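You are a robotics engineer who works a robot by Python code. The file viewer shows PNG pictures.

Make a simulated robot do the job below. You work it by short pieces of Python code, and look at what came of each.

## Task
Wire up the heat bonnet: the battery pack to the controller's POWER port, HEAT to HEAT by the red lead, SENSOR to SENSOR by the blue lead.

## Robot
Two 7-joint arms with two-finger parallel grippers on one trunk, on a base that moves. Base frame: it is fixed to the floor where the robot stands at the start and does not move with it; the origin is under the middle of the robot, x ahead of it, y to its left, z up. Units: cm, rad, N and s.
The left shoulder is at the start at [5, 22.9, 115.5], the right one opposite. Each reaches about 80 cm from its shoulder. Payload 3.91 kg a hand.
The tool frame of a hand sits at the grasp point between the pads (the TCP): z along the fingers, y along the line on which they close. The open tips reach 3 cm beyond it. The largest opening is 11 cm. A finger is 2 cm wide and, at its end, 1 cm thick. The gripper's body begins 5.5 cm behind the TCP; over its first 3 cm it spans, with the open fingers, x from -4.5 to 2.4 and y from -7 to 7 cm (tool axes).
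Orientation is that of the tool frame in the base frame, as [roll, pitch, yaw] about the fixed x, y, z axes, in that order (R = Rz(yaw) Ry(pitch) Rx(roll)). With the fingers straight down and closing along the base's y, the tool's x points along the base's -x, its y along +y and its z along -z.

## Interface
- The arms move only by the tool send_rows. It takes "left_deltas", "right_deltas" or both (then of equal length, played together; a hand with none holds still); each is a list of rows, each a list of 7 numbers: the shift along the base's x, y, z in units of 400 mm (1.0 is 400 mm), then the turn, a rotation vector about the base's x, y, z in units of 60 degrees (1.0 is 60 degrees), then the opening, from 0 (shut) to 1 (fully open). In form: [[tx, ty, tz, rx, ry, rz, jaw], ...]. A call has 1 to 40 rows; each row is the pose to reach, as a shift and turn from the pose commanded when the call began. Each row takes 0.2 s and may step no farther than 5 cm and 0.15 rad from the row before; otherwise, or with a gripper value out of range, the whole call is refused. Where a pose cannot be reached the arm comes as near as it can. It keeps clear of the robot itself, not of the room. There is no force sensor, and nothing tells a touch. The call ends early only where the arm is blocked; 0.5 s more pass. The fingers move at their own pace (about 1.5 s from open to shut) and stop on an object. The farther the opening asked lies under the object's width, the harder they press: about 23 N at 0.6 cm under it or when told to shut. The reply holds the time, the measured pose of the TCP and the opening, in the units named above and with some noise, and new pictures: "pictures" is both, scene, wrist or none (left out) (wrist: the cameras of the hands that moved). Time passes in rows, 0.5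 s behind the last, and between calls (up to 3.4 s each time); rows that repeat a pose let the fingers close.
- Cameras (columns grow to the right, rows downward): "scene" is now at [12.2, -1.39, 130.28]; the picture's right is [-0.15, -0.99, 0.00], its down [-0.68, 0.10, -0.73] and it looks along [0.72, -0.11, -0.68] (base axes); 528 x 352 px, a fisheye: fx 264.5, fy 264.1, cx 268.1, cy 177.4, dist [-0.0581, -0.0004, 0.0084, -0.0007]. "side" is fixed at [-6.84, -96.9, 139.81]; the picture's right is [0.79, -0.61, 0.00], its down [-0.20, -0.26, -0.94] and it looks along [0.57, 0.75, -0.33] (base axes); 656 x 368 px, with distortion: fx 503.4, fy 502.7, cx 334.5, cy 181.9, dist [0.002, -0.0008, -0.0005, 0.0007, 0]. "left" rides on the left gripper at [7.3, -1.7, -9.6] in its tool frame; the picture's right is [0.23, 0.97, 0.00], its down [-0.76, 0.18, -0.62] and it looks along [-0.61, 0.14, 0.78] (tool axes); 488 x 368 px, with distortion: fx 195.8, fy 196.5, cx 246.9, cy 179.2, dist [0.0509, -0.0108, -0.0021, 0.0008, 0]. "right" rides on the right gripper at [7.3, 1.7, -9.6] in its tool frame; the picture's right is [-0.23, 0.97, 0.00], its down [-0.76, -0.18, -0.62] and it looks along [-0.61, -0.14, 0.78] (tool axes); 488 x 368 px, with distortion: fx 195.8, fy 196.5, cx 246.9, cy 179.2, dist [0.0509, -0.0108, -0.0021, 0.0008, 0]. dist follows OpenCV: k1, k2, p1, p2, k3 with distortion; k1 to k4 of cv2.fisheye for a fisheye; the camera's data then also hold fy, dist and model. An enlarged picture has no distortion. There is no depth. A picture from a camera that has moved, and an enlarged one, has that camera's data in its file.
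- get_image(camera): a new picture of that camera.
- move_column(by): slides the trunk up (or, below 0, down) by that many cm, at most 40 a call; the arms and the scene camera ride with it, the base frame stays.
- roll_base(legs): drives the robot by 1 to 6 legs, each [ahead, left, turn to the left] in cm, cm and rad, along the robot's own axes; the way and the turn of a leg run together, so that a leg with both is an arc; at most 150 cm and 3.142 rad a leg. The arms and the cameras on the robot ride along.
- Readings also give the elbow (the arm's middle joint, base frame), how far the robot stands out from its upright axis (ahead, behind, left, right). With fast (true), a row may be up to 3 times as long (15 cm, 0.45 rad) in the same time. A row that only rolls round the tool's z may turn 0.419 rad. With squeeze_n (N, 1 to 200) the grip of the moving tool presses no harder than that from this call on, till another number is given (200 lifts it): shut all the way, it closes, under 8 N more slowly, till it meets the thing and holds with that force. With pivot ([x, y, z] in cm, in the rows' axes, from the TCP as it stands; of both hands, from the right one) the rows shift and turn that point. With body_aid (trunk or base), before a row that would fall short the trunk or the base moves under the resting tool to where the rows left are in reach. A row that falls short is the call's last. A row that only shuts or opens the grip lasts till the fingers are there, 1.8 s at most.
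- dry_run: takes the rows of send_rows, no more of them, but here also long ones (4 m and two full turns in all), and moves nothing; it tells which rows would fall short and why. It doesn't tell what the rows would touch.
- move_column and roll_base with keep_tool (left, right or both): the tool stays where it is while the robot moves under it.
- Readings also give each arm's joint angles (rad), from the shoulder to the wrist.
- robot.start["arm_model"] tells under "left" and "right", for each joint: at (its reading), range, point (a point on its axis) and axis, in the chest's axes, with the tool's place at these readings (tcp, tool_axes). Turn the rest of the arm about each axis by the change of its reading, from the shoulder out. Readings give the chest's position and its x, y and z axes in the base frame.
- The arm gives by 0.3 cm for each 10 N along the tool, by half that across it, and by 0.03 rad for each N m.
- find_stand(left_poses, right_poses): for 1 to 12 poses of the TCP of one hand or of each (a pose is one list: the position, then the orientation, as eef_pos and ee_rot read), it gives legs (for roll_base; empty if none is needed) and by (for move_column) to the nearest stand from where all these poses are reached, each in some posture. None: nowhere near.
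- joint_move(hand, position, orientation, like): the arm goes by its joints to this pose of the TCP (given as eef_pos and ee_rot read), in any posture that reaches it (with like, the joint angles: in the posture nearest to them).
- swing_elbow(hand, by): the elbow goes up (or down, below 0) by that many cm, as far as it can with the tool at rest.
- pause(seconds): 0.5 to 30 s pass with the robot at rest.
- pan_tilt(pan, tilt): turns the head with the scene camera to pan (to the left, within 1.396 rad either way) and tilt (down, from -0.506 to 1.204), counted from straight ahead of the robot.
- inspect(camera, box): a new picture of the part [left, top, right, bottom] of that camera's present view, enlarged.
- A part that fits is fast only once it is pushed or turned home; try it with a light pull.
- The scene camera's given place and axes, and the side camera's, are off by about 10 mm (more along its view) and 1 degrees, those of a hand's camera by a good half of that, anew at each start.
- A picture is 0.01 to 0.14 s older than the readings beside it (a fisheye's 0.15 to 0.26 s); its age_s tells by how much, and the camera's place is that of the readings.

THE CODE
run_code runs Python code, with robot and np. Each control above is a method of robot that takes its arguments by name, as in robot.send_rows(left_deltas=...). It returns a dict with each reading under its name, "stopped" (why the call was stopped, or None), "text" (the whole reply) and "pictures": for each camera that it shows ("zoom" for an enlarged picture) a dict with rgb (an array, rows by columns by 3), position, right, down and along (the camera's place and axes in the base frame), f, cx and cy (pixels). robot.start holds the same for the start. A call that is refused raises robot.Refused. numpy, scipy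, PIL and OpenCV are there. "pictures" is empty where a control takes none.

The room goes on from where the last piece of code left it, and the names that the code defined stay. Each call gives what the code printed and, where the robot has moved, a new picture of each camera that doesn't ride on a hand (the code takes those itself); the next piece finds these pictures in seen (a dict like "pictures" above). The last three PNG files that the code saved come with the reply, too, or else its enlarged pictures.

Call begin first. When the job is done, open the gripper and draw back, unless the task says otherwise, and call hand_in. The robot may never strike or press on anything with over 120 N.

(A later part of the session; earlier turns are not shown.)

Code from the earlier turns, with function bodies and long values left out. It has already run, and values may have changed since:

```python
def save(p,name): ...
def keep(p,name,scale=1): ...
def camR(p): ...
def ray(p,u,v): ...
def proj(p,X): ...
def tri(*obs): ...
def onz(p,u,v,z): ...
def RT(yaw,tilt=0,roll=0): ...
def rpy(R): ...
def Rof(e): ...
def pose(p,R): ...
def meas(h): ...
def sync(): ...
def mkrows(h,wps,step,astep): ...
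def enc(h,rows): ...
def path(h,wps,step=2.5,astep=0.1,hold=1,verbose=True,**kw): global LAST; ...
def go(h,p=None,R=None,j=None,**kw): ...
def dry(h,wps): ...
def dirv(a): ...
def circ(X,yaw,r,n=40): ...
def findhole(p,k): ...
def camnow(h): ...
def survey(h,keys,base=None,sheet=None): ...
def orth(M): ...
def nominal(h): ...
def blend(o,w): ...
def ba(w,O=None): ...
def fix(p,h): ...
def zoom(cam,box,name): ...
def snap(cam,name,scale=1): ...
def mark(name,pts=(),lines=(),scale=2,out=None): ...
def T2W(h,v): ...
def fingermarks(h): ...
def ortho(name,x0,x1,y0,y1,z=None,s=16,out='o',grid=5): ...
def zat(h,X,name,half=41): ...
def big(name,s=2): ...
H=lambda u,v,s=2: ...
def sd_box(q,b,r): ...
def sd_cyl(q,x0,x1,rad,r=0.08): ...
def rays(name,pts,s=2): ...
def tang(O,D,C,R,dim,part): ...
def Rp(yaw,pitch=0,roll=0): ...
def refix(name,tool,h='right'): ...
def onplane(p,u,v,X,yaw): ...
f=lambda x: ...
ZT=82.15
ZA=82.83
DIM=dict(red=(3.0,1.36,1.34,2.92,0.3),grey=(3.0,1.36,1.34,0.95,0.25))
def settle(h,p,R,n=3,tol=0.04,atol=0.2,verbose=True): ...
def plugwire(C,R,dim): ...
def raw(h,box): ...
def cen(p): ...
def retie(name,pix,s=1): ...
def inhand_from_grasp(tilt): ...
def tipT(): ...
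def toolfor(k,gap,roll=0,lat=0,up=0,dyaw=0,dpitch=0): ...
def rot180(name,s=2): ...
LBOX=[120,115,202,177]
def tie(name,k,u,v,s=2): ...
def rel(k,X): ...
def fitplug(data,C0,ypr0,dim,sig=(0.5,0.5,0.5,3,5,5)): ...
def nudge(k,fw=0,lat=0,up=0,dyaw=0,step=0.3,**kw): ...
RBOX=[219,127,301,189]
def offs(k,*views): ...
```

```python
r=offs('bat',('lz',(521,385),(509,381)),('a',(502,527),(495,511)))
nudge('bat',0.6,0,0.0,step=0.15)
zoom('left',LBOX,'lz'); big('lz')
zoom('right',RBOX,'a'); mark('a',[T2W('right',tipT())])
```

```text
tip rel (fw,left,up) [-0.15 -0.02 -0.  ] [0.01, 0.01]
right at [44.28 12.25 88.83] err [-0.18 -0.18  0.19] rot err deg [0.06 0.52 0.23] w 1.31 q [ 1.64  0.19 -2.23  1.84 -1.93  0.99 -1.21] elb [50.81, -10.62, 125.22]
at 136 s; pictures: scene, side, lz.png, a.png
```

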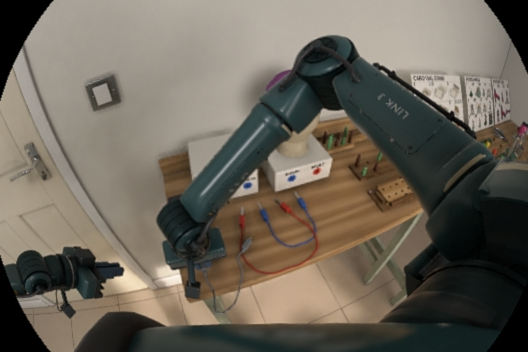

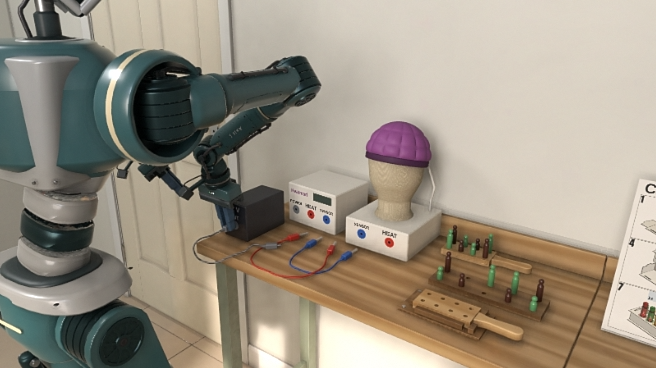

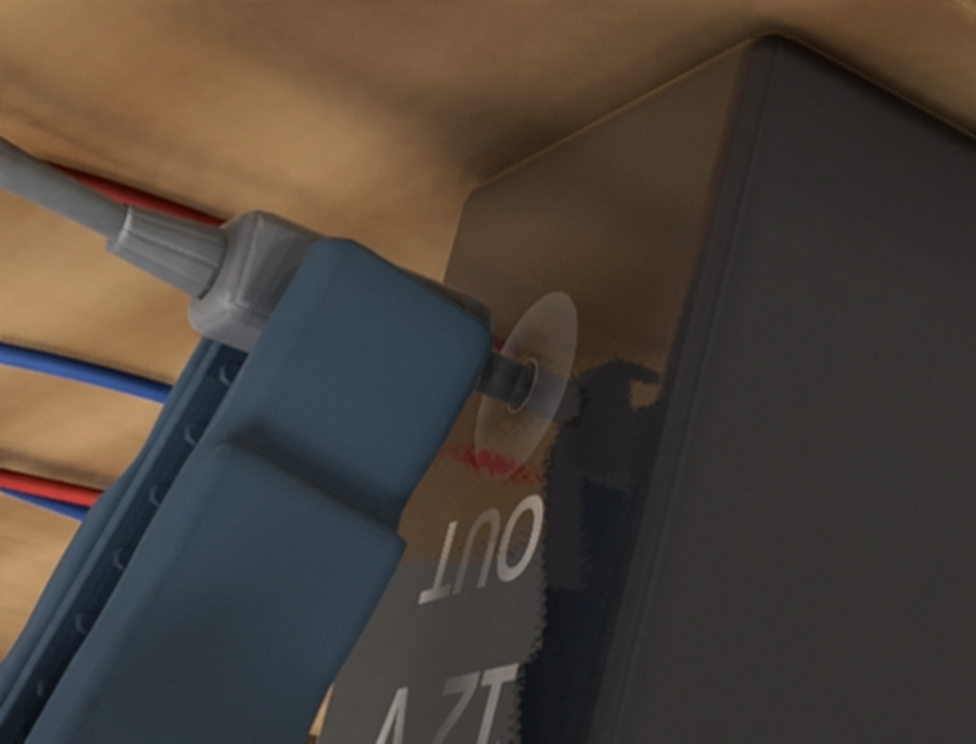

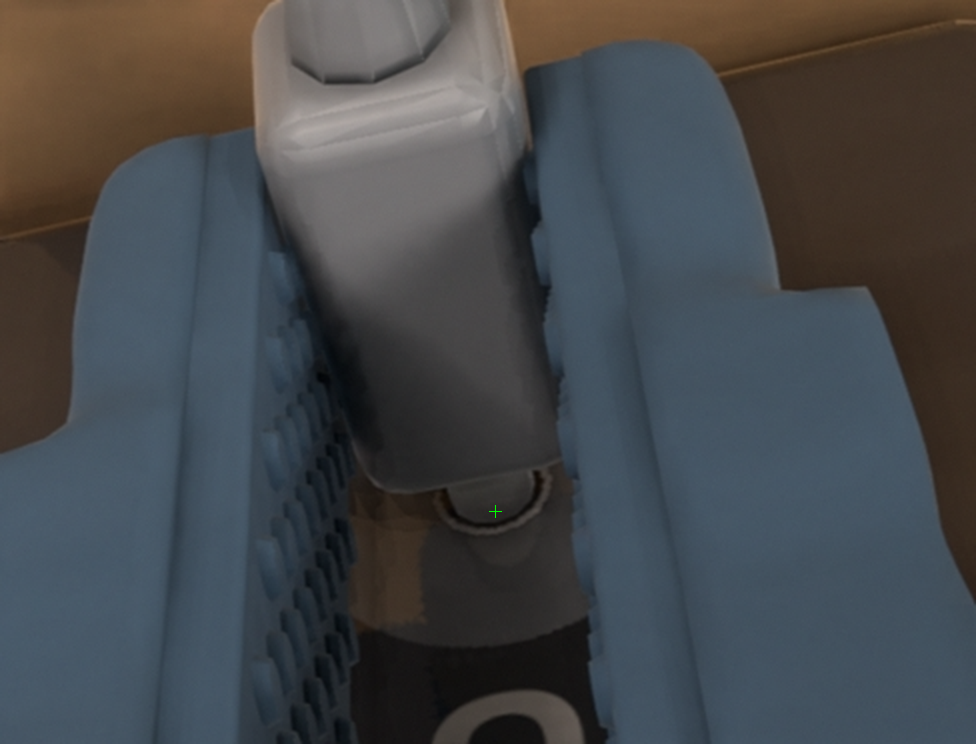

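```python
nudge('bat',0.45,0,0.0,step=0.15)
zoom('left',LBOX,'lz0'); big('lz0')
nudge('bat',0.4,0,0.0,step=0.15)
zoom('left',LBOX,'lz'); big('lz')
zoom('right',RBOX,'a'); mark('a',[T2W('right',tipT())])
```

```text
right at [44.49 12.56 88.79] err [-0.4   0.01  0.15] rot err deg [-0.12  0.71  0.21] w 1.31 q [ 1.64  0.19 -2.23  1.83 -1.92  0.99 -1.23] elb [50.81, -10.62, 125.22]
right at [44.61 12.38 88.77] err [-0.67 -0.29  0.13] rot err deg [-0.07  0.96  0.23] w 1.31 q [ 1.64  0.19 -2.22  1.83 -1.91  0.98 -1.24] elb [50.87, -10.77, 125.34]
at 137 s; pictures: scene, side, lz0.png, lz.png, a.png
```

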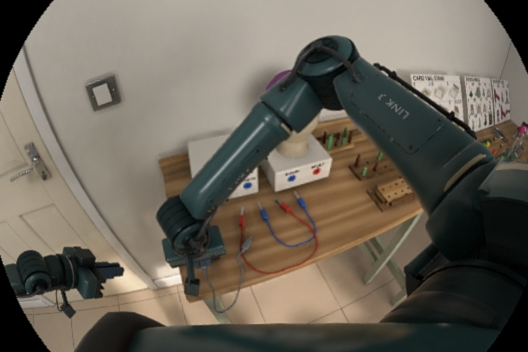

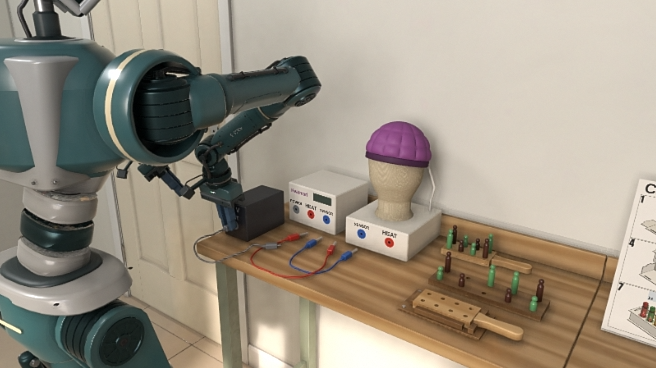

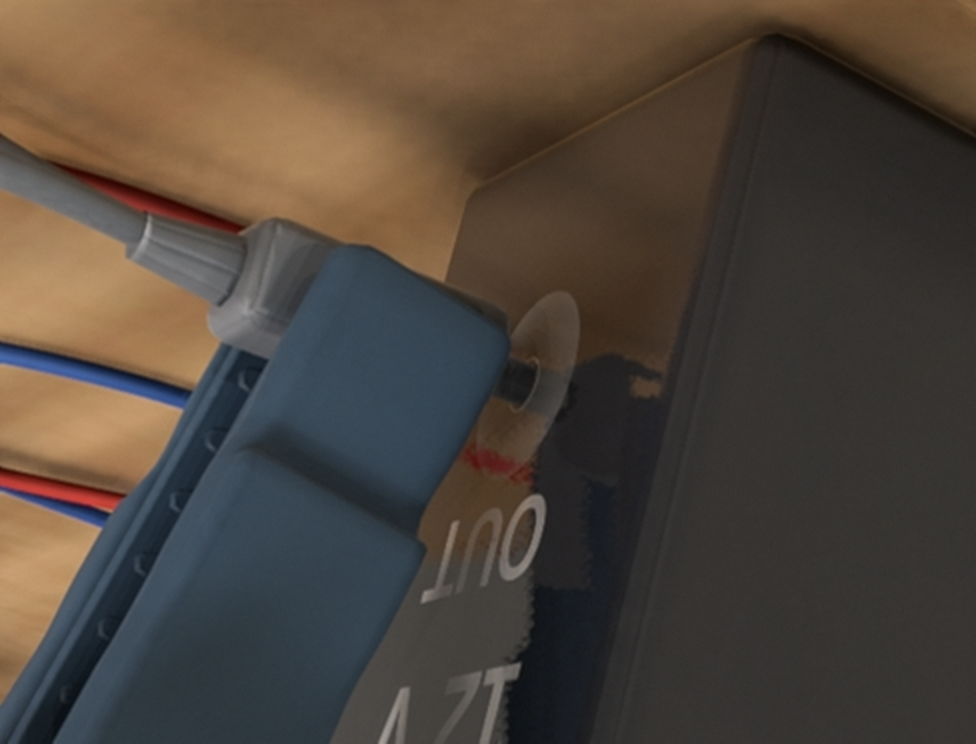

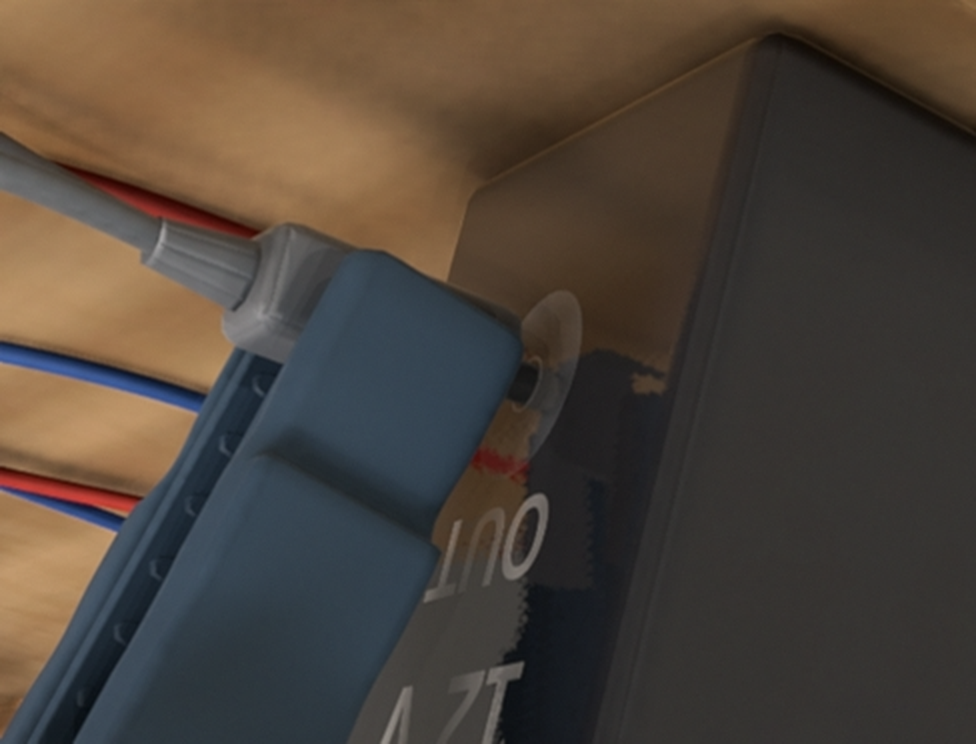

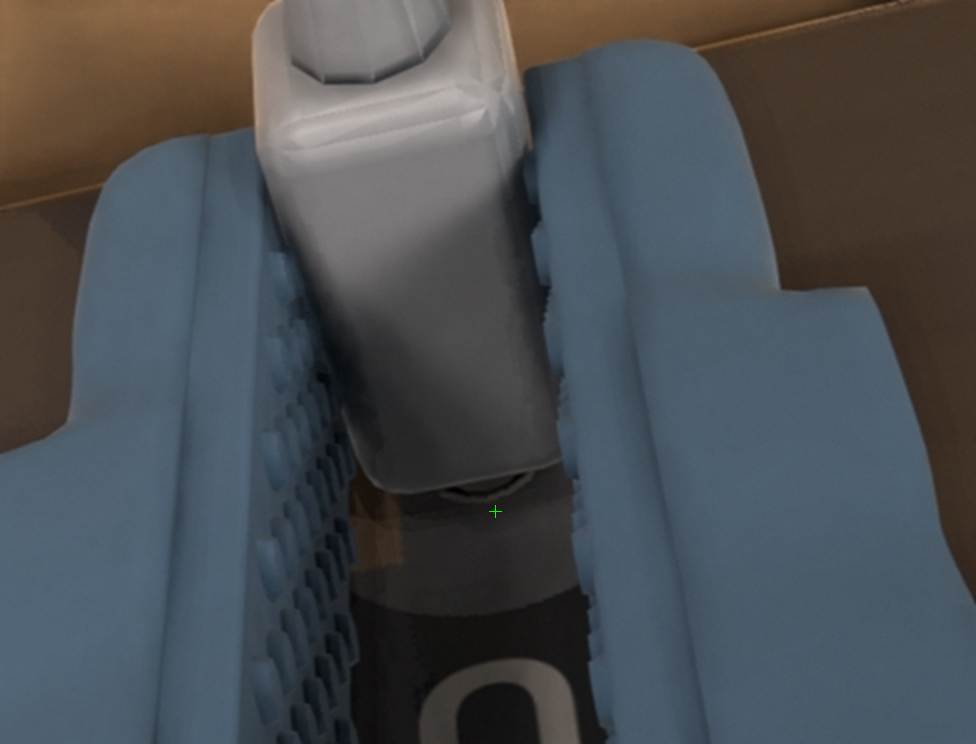

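```python
nudge('bat',0.35,0,0.0,step=0.15)
zoom('left',LBOX,'lz0'); big('lz0')
nudge('bat',0.3,0,0.0,step=0.15)
zoom('left',LBOX,'lz'); big('lz')
zoom('right',RBOX,'a'); mark('a',[T2W('right',tipT())])
```

```text
right at [45.11 12.56 88.74] err [-0.5  -0.21  0.1 ] rot err deg [-0.04  0.85  0.23] w 1.31 q [ 1.64  0.2  -2.22  1.81 -1.9   0.98 -1.26] elb [50.87, -10.77, 125.34]
right at [45.13 12.56 88.76] err [-0.77 -0.29  0.12] rot err deg [-0.19  1.16  0.34] w 1.31 q [ 1.64  0.2  -2.22  1.81 -1.89  0.98 -1.27] elb [50.87, -10.77, 125.34]
at 139 s; pictures: scene, side, lz0.png, lz.png, a.png
```

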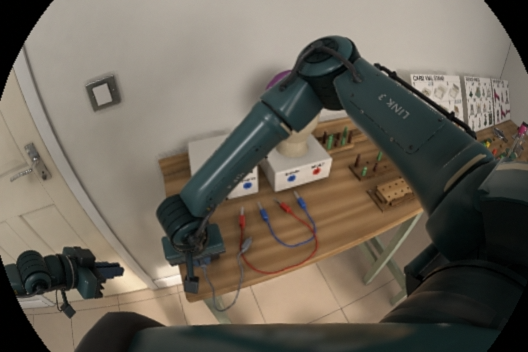

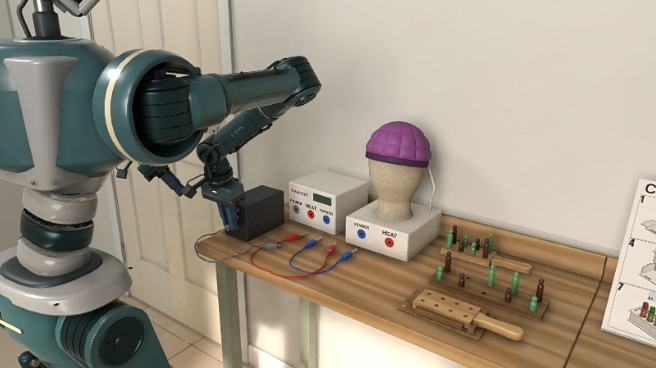

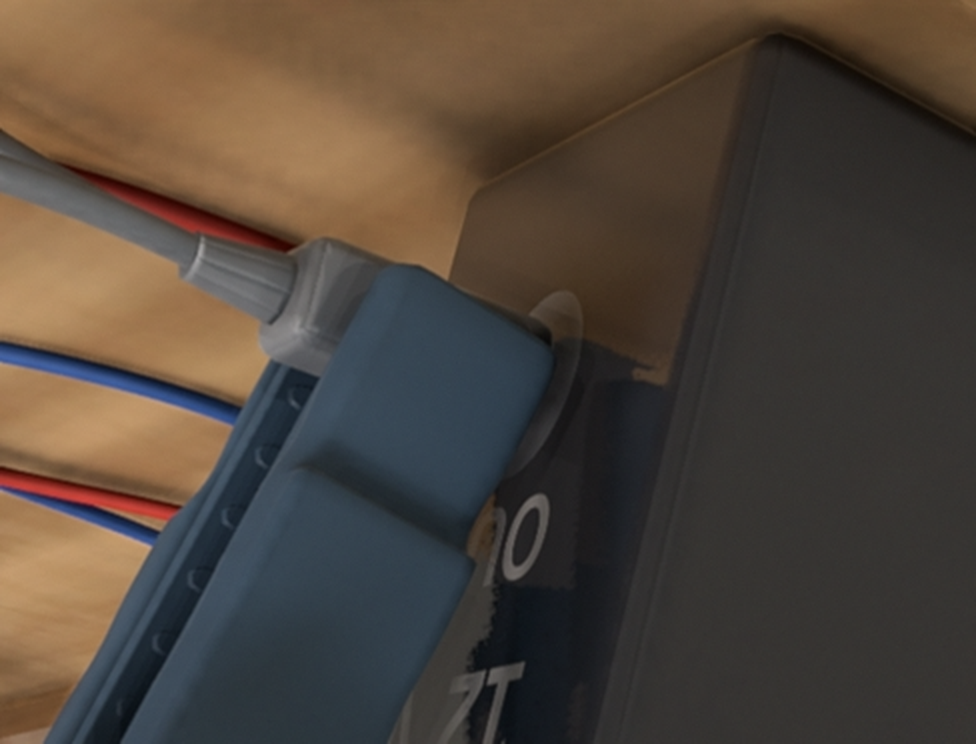

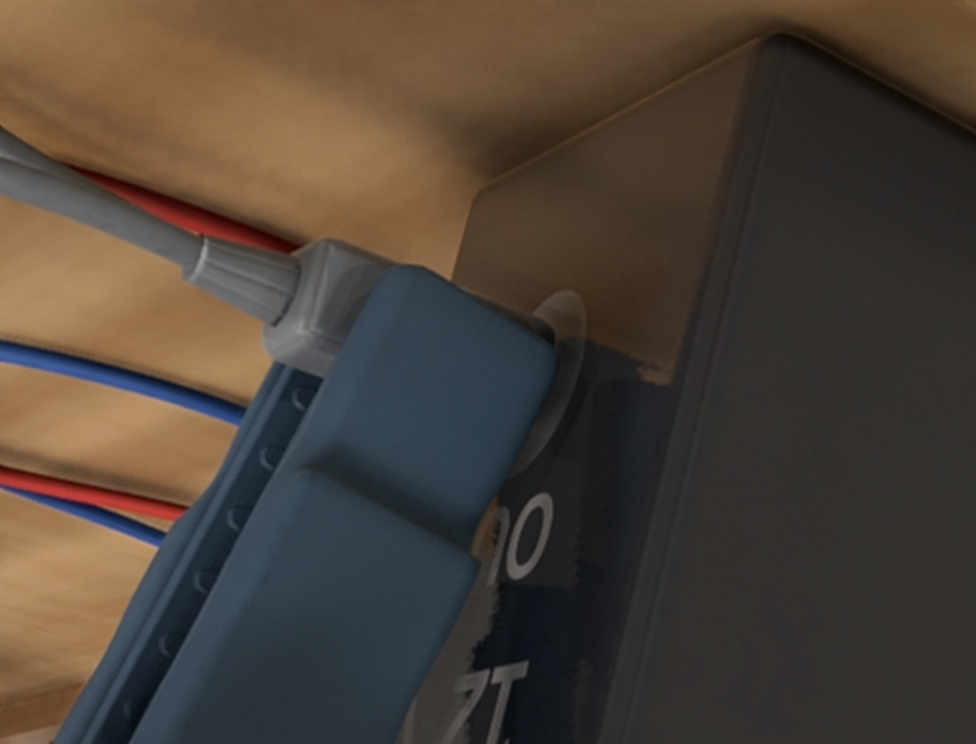

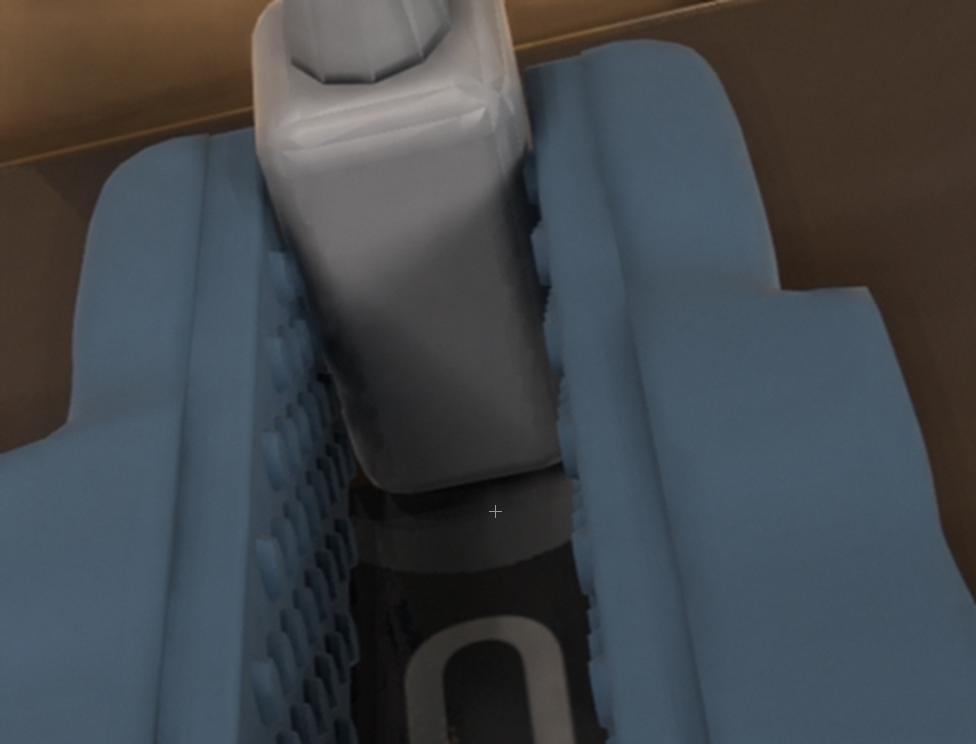

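```python
nudge('bat',-1.15,0,0.0,step=0.25)
zoom('left',LBOX,'lz0'); big('lz0')
nudge('bat',0.35,0,0.0,step=0.25)
go('right',j=0.26,hold=3)
nudge('bat',-0.6,0,4.0,step=1.0)
zoom('left',LBOX,'lz'); big('lz')
zoom('side',[185,190,345,290],'c');
```

```text
right at [45.07 12.54 88.7 ] err [0.27 0.01 0.06] rot err deg [ 0.47 -0.08  0.23] w 1.31 q [ 1.64  0.2  -2.23  1.83 -1.94  0.99 -1.22] elb [50.87, -10.77, 125.34]
right at [45.09 12.54 88.72] err [-0.04 -0.08  0.08] rot err deg [0.21 0.39 0.26] w 1.31 q [ 1.64  0.2  -2.22  1.82 -1.92  0.98 -1.24] elb [50.87, -10.77, 125.34]
right at [45.12 12.55 88.81] err [-0.01 -0.07  0.17] rot err deg [ 0.14 -0.17  0.21] w 2.88 q [ 1.64  0.2  -2.23  1.82 -1.93  0.99 -1.23] elb [50.87, -10.77, 125.34]
right at [44.54 12.4  92.66] err [-0.02 -0.06  0.02] rot err deg [ 0.14 -0.17  0.21] w 2.88 q [ 1.72  0.22 -2.17  1.91 -1.86  1.04 -1.24] elb [50.9, -11.72, 127.87]
at 144 s; pictures: scene, side, lz0.png, lz.png, c.png
```

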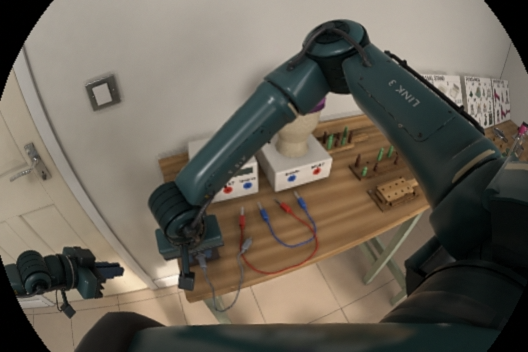

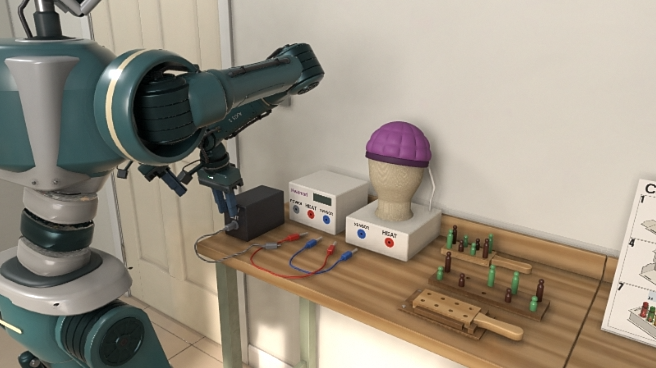

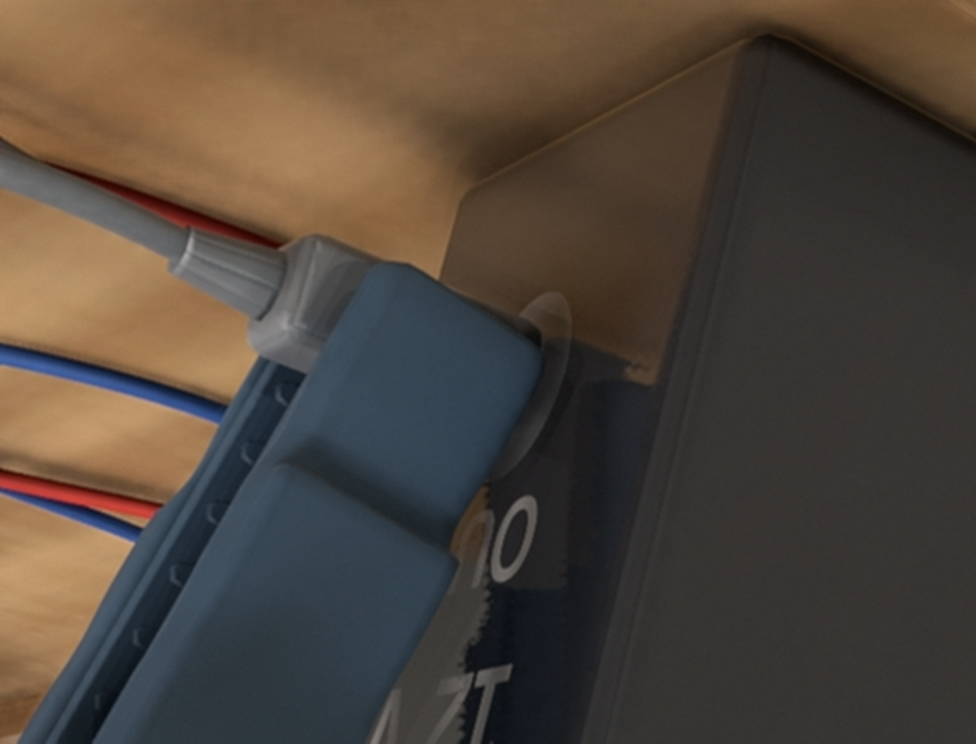

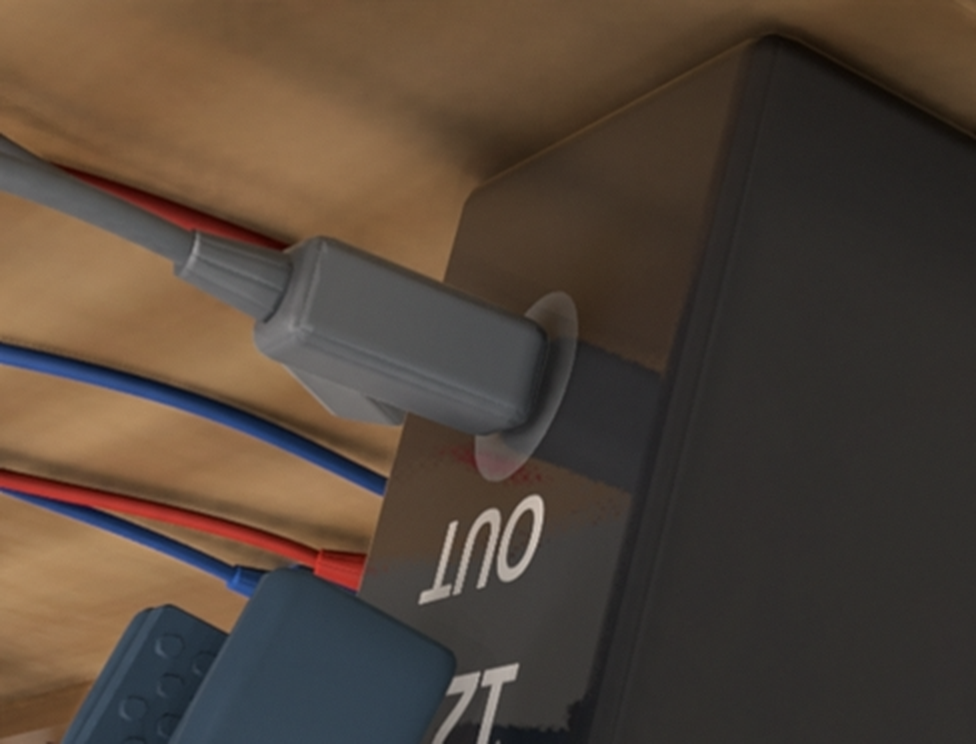

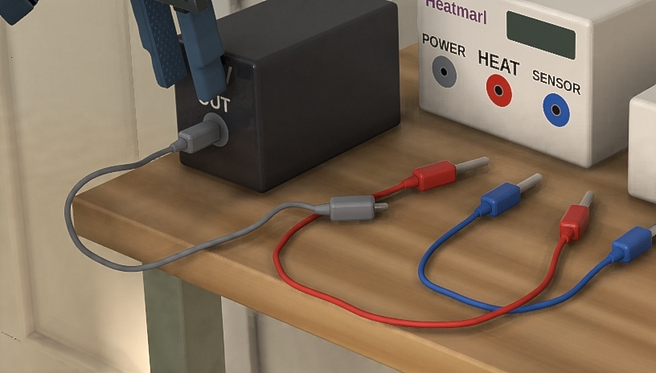

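```python
path('right',[((44,11,98),RT(16,12),0.3),((51,1.5,96),RT(5,10),0.3),((51,1,92),RT(0,12),0.5)],step=2)
zat('right',(53,2,82.8),'g1',60); big('g1')
snap('right','a',2); ortho('a',42,70,-12,18,s=28,grid=2)
```

```text
right at [50.83  0.87 92.16] err [-0.17 -0.13  0.16] rot err deg [-0.03 -0.03 -0.1 ] w 5.53 q [ 1.68  0.64 -2.19  2.03 -1.97  1.1  -1.22] elb [51.16, -24.65, 126.28]
at 147 s; pictures: scene, side, g1.png, a.png, o.png
```

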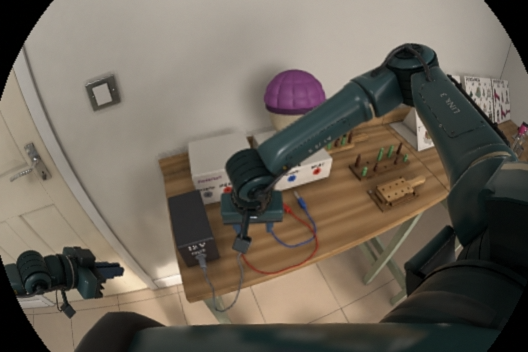

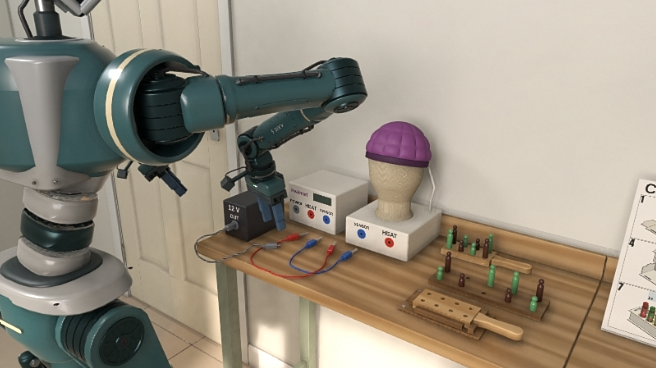

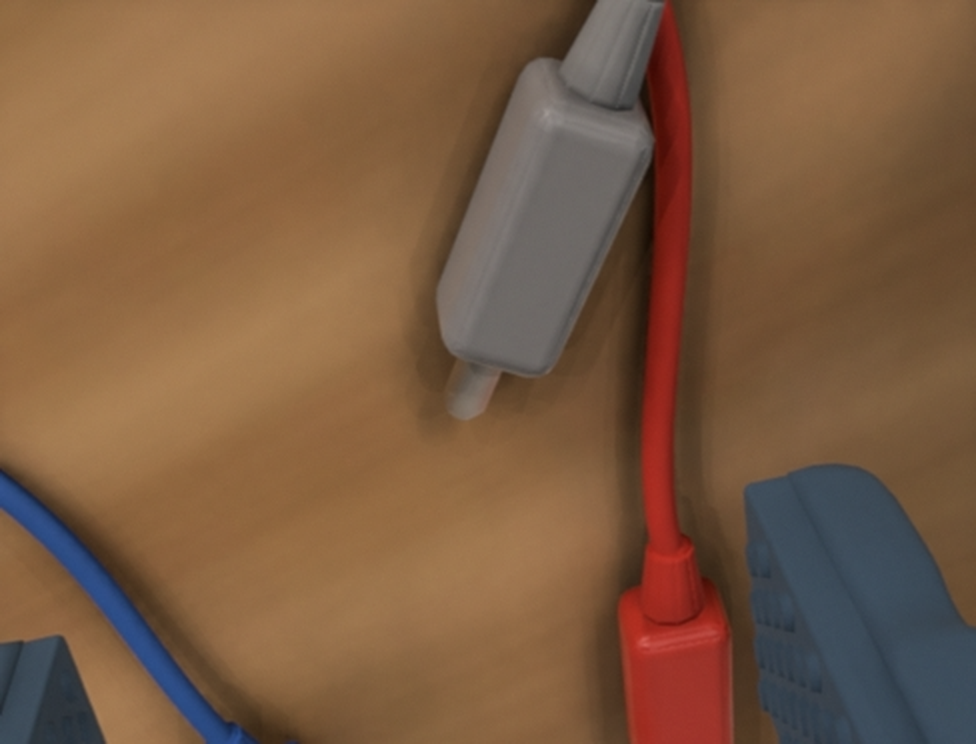

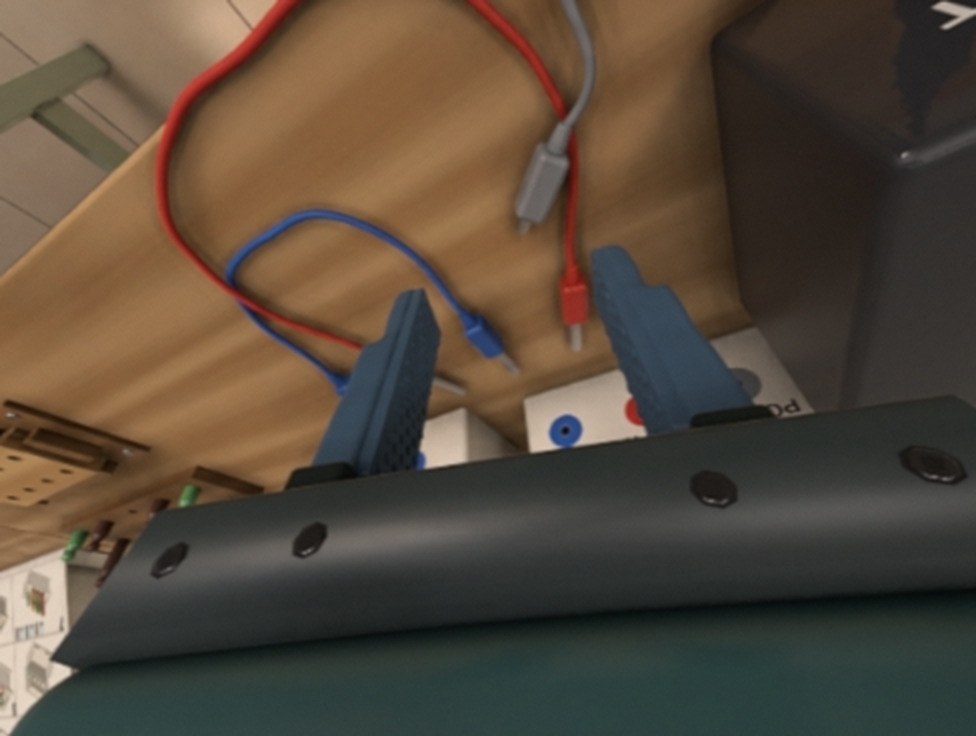

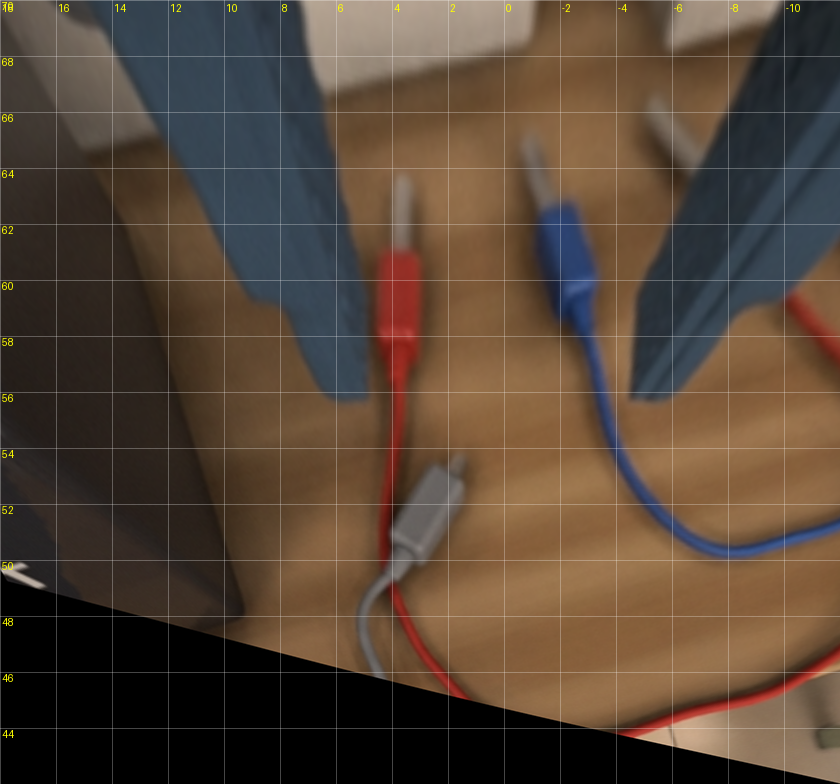

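```python
data=[('g1','body',[(540,58),(520,80),(480,180),(440,282),(437,300),(447,345),(500,371),(540,377),(555,362),(600,270),(648,165),(654,140),(643,108)]),('g1','pin',[(455,366),(446,400),(450,414),(465,420),(484,411),(498,380)])]
Cf,Rf,ypr=fitplug(data,np.array([51.5,2.6,ZA]),(-30,0,0),DIM['grey'],sig=(1,1,0.08,10,3,3)); print(Cf,ypr)
# rail width from the picture
P,R=meas('right')
for uv in[(52,660),(135,540),(975,398)]:
    o,d=ray('a',*H(*uv)); o=R.T@(o-P); d=R.T@d; print('rail',o+d*(2.4-o[0])/d[0])
print('bat corner',onz('a',*H(714,42),ZT),onz('a',*H(740,300),ZT))
o,d=ray('a',*H(905,157)); print([ (o+d*(z-o[2])/d[2]) for z in (91.8,92.1,92.4)])
```

```text
res [-0.02 -0.02 -0.    0.01  0.   -0.04 -0.   -0.03 -0.03 -0.   -0.01 -0.   -0.01  0.03 -0.02  0.01 -0.    0.    0.01]
[51.5   2.77 82.71] [-30.16  -2.49  -0.59]
rail [ 2.4  -5.23 -7.71]
rail [ 2.4  -5.3  -6.31]
rail [ 2.4   5.5  -5.96]
bat corner [48.28  9.52 82.15] [62.16 13.7  82.15]
[array([48.01,  9.51, 91.8 ]), array([47.79,  9.23, 92.1 ]), array([47.58,  8.94, 92.4 ])]
at 147 s; pictures: none, as the robot has not moved
```

```python
R=RT(-30,0); C=np.array([51.7,2.65,ZA]); P=np.array([C[0],C[1],85.62])
path('right',[(P+[0,0,5],R,0.24),(P+[0,0,1.5],R,0.24)],step=1.2)
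zat('right',C,'a',60); mark('a',fingermarks('right'),plugwire(Cf,Rf,DIM['grey']))
zoom('side',[215,170,335,280],'c'); zoom('scene',[180,170,300,290],'b');
```

```text
right at [51.66  2.71 87.09] err [-0.04  0.06 -0.03] rot err deg [-0.12  0.2  -0.06] w 2.62 q [ 1.5   0.6  -2.09  1.76 -1.75  1.04 -0.98] elb [51.6, -23.0, 121.64]
at 149 s; pictures: scene, side, a.png, c.png, b.png
```

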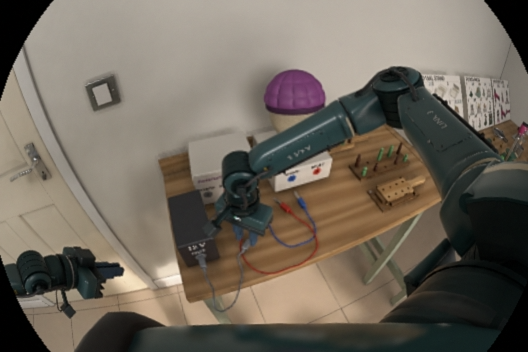

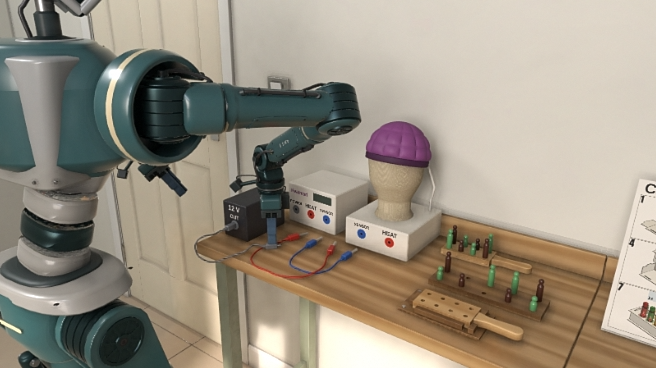

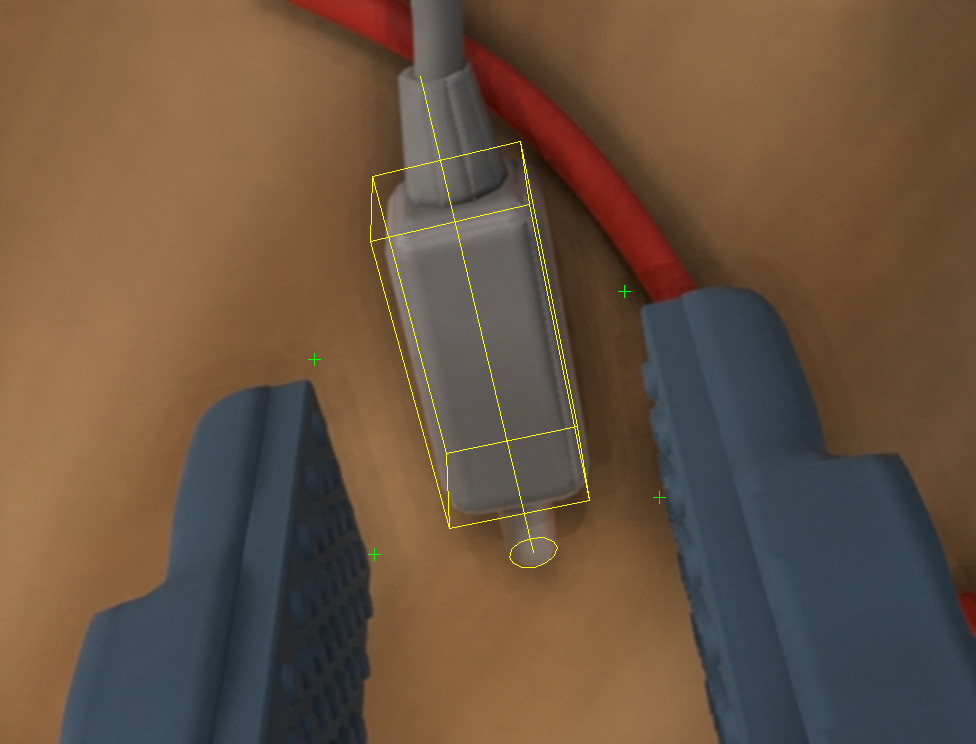

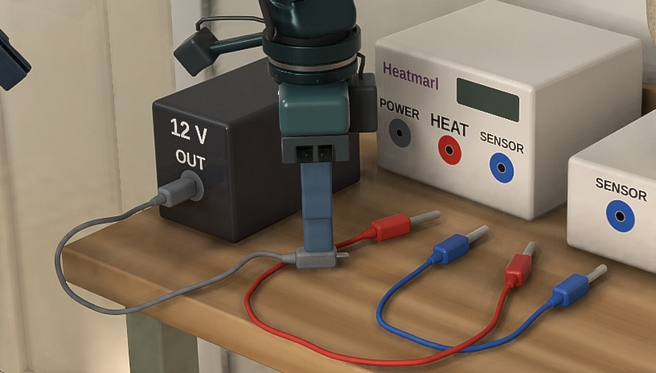

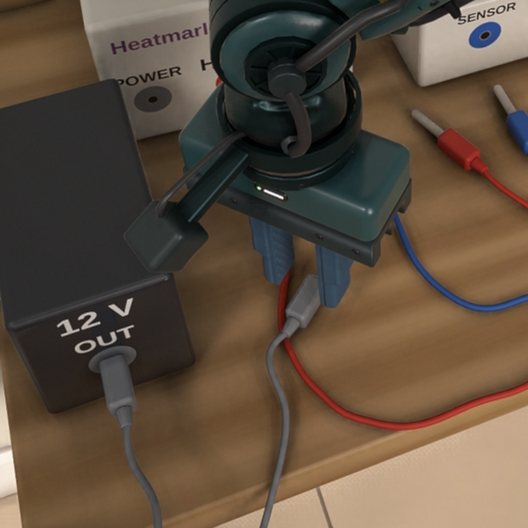

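```python
P=P+[0.03,0.05,0]
go('right',P,R,step=0.5); go('right',j=0.0,hold=3)
go('right',P+[0,0,1.2],R,step=0.6)
zat('right',T2W('right',(0,0,2.8)),'a',60); big('a')
R=RT(-15,0); P2=np.array([53.6,-0.4,85.65])
path('right',[(P2+[0,0,1.2],R,None),(P2,R,None)],step=0.6)
go('right',j=0.3,hold=3)
path('right',[(P2+[0,0,3],R,None),(P2+[-0.5,0,4],RT(-15,10),None)],step=1)
zat('right',(53.5,-0.4,82.8),'g1',55); big('g1')
zoom('side',[200,200,335,290],'c');
```

```text
right at [51.64  2.72 85.79] err [-0.09  0.02  0.17] rot err deg [-0.12  0.2  -0.06] w 2.62 q [ 1.47  0.58 -2.09  1.73 -1.77  1.02 -0.98] elb [51.44, -22.62, 120.73]
right at [51.63  2.71 85.78] err [-0.1   0.01  0.16] rot err deg [-0.02  0.14 -0.06] w 1.29 q [ 1.47  0.58 -2.09  1.73 -1.77  1.02 -0.98] elb [51.44, -22.62, 120.73]
right at [51.74  2.67 87.  ] err [ 0.01 -0.03  0.18] rot err deg [-0.09  0.25 -0.06] w 1.29 q [ 1.49  0.59 -2.08  1.75 -1.75  1.04 -0.99] elb [51.31, -22.94, 121.5]
right at [53.67 -0.18 85.85] err [0.07 0.22 0.2 ] rot err deg [-0.06  0.13 -0.1 ] w 1.29 q [ 1.5   0.66 -2.13  1.72 -1.74  0.99 -1.33] elb [51.04, -25.0, 121.83]
right at [53.67 -0.2  85.83] err [0.07 0.2  0.18] rot err deg [-0.06  0.13 -0.1 ] w 3.33 q [ 1.5   0.66 -2.13  1.72 -1.74  0.99 -1.33] elb [51.04, -25.0, 121.83]
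right at [53.07 -0.47 89.76] err [-0.03 -0.07  0.11] rot err deg [ 0.3  -0.11 -0.05] w 3.33 q [ 1.6   0.67 -2.15  1.91 -1.94  1.1  -1.09] elb [51.31, -25.29, 124.26]
at 157 s; pictures: scene, side, a.png, g1.png, c.png
```

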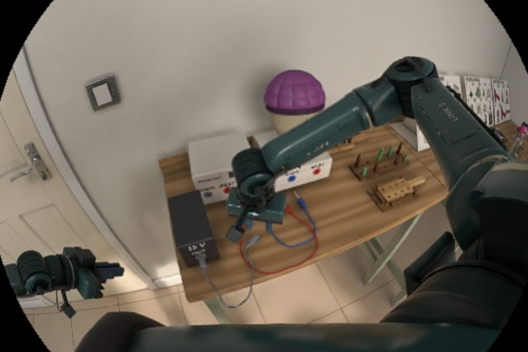

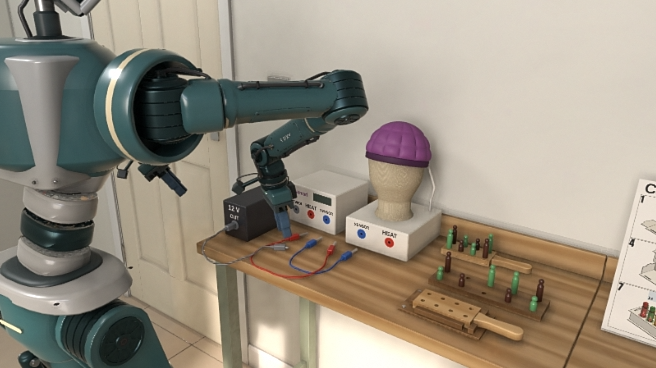

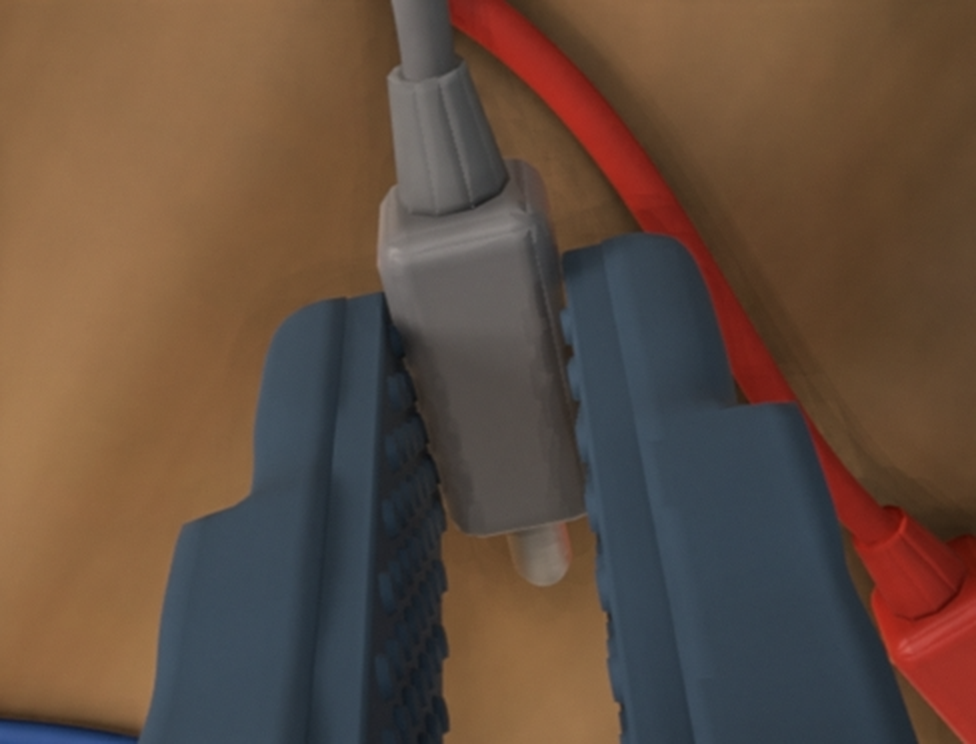

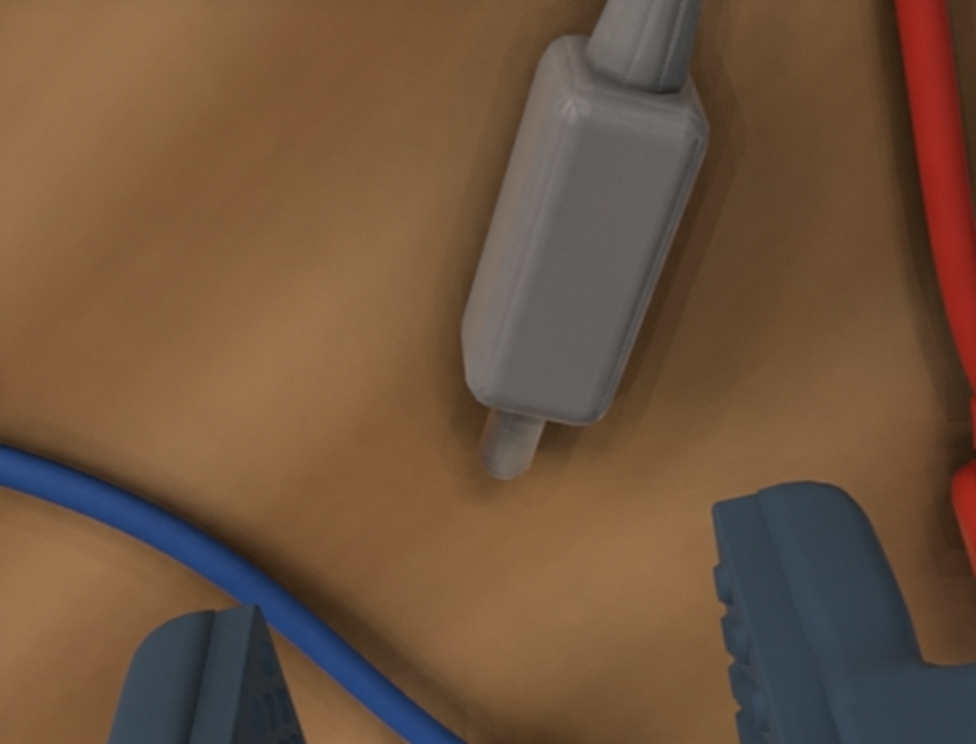

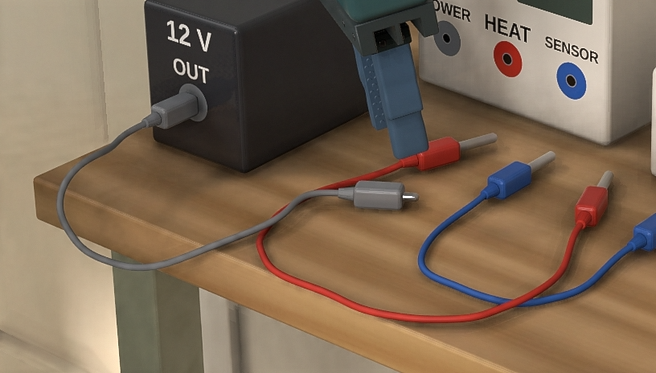

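```python
data=[('g1','body',[(570,36),(550,45),(520,130),(490,230),(462,322),(468,385),(490,407),(585,425),(606,412),(650,300),(704,155),(708,125),(692,78)]),('g1','pin',[(489,418),(481,455),(488,473),(505,479),(527,468),(540,435)])]
Cf,Rf,ypr=fitplug(data,np.array([52.7,0.7,82.8]),(-38,0,0),DIM['grey'],sig=(1,1,0.08,10,3,3)); print(Cf,ypr)
CT=np.array([0,0,2.75]); yaw=max(ypr[0],-27)
R=RT(yaw,18); C=np.array([Cf[0],Cf[1],82.8]); P=C-R@CT
path('right',[(P+[0,0,4],R,0.28),(P+[0,0,1.5],R,0.28)],step=1.2)
zat('right',C,'a',60); mark('a',fingermarks('right'),plugwire(Cf,Rf,DIM['grey']))
zoom('side',[205,170,335,280],'c'); zoom('scene',[180,170,300,290],'b');
```

```text
res [-0.02 -0.03 -0.    0.    0.01 -0.   -0.01 -0.02 -0.01  0.   -0.01  0.   -0.01  0.01 -0.02  0.01 -0.   -0.    0.01]
[52.91  0.83 82.64] [-42.43  -2.22  -0.59]
right at [52.31  1.21 87.21] err [ 0.15 -0.    0.29] rot err deg [ 0.03  0.25 -0.16] w 3.03 q [ 1.53  0.51 -2.17  1.85 -2.05  1.21 -0.72] elb [51.5, -20.54, 121.99]
at 159 s; pictures: scene, side, a.png, c.png, b.png
```

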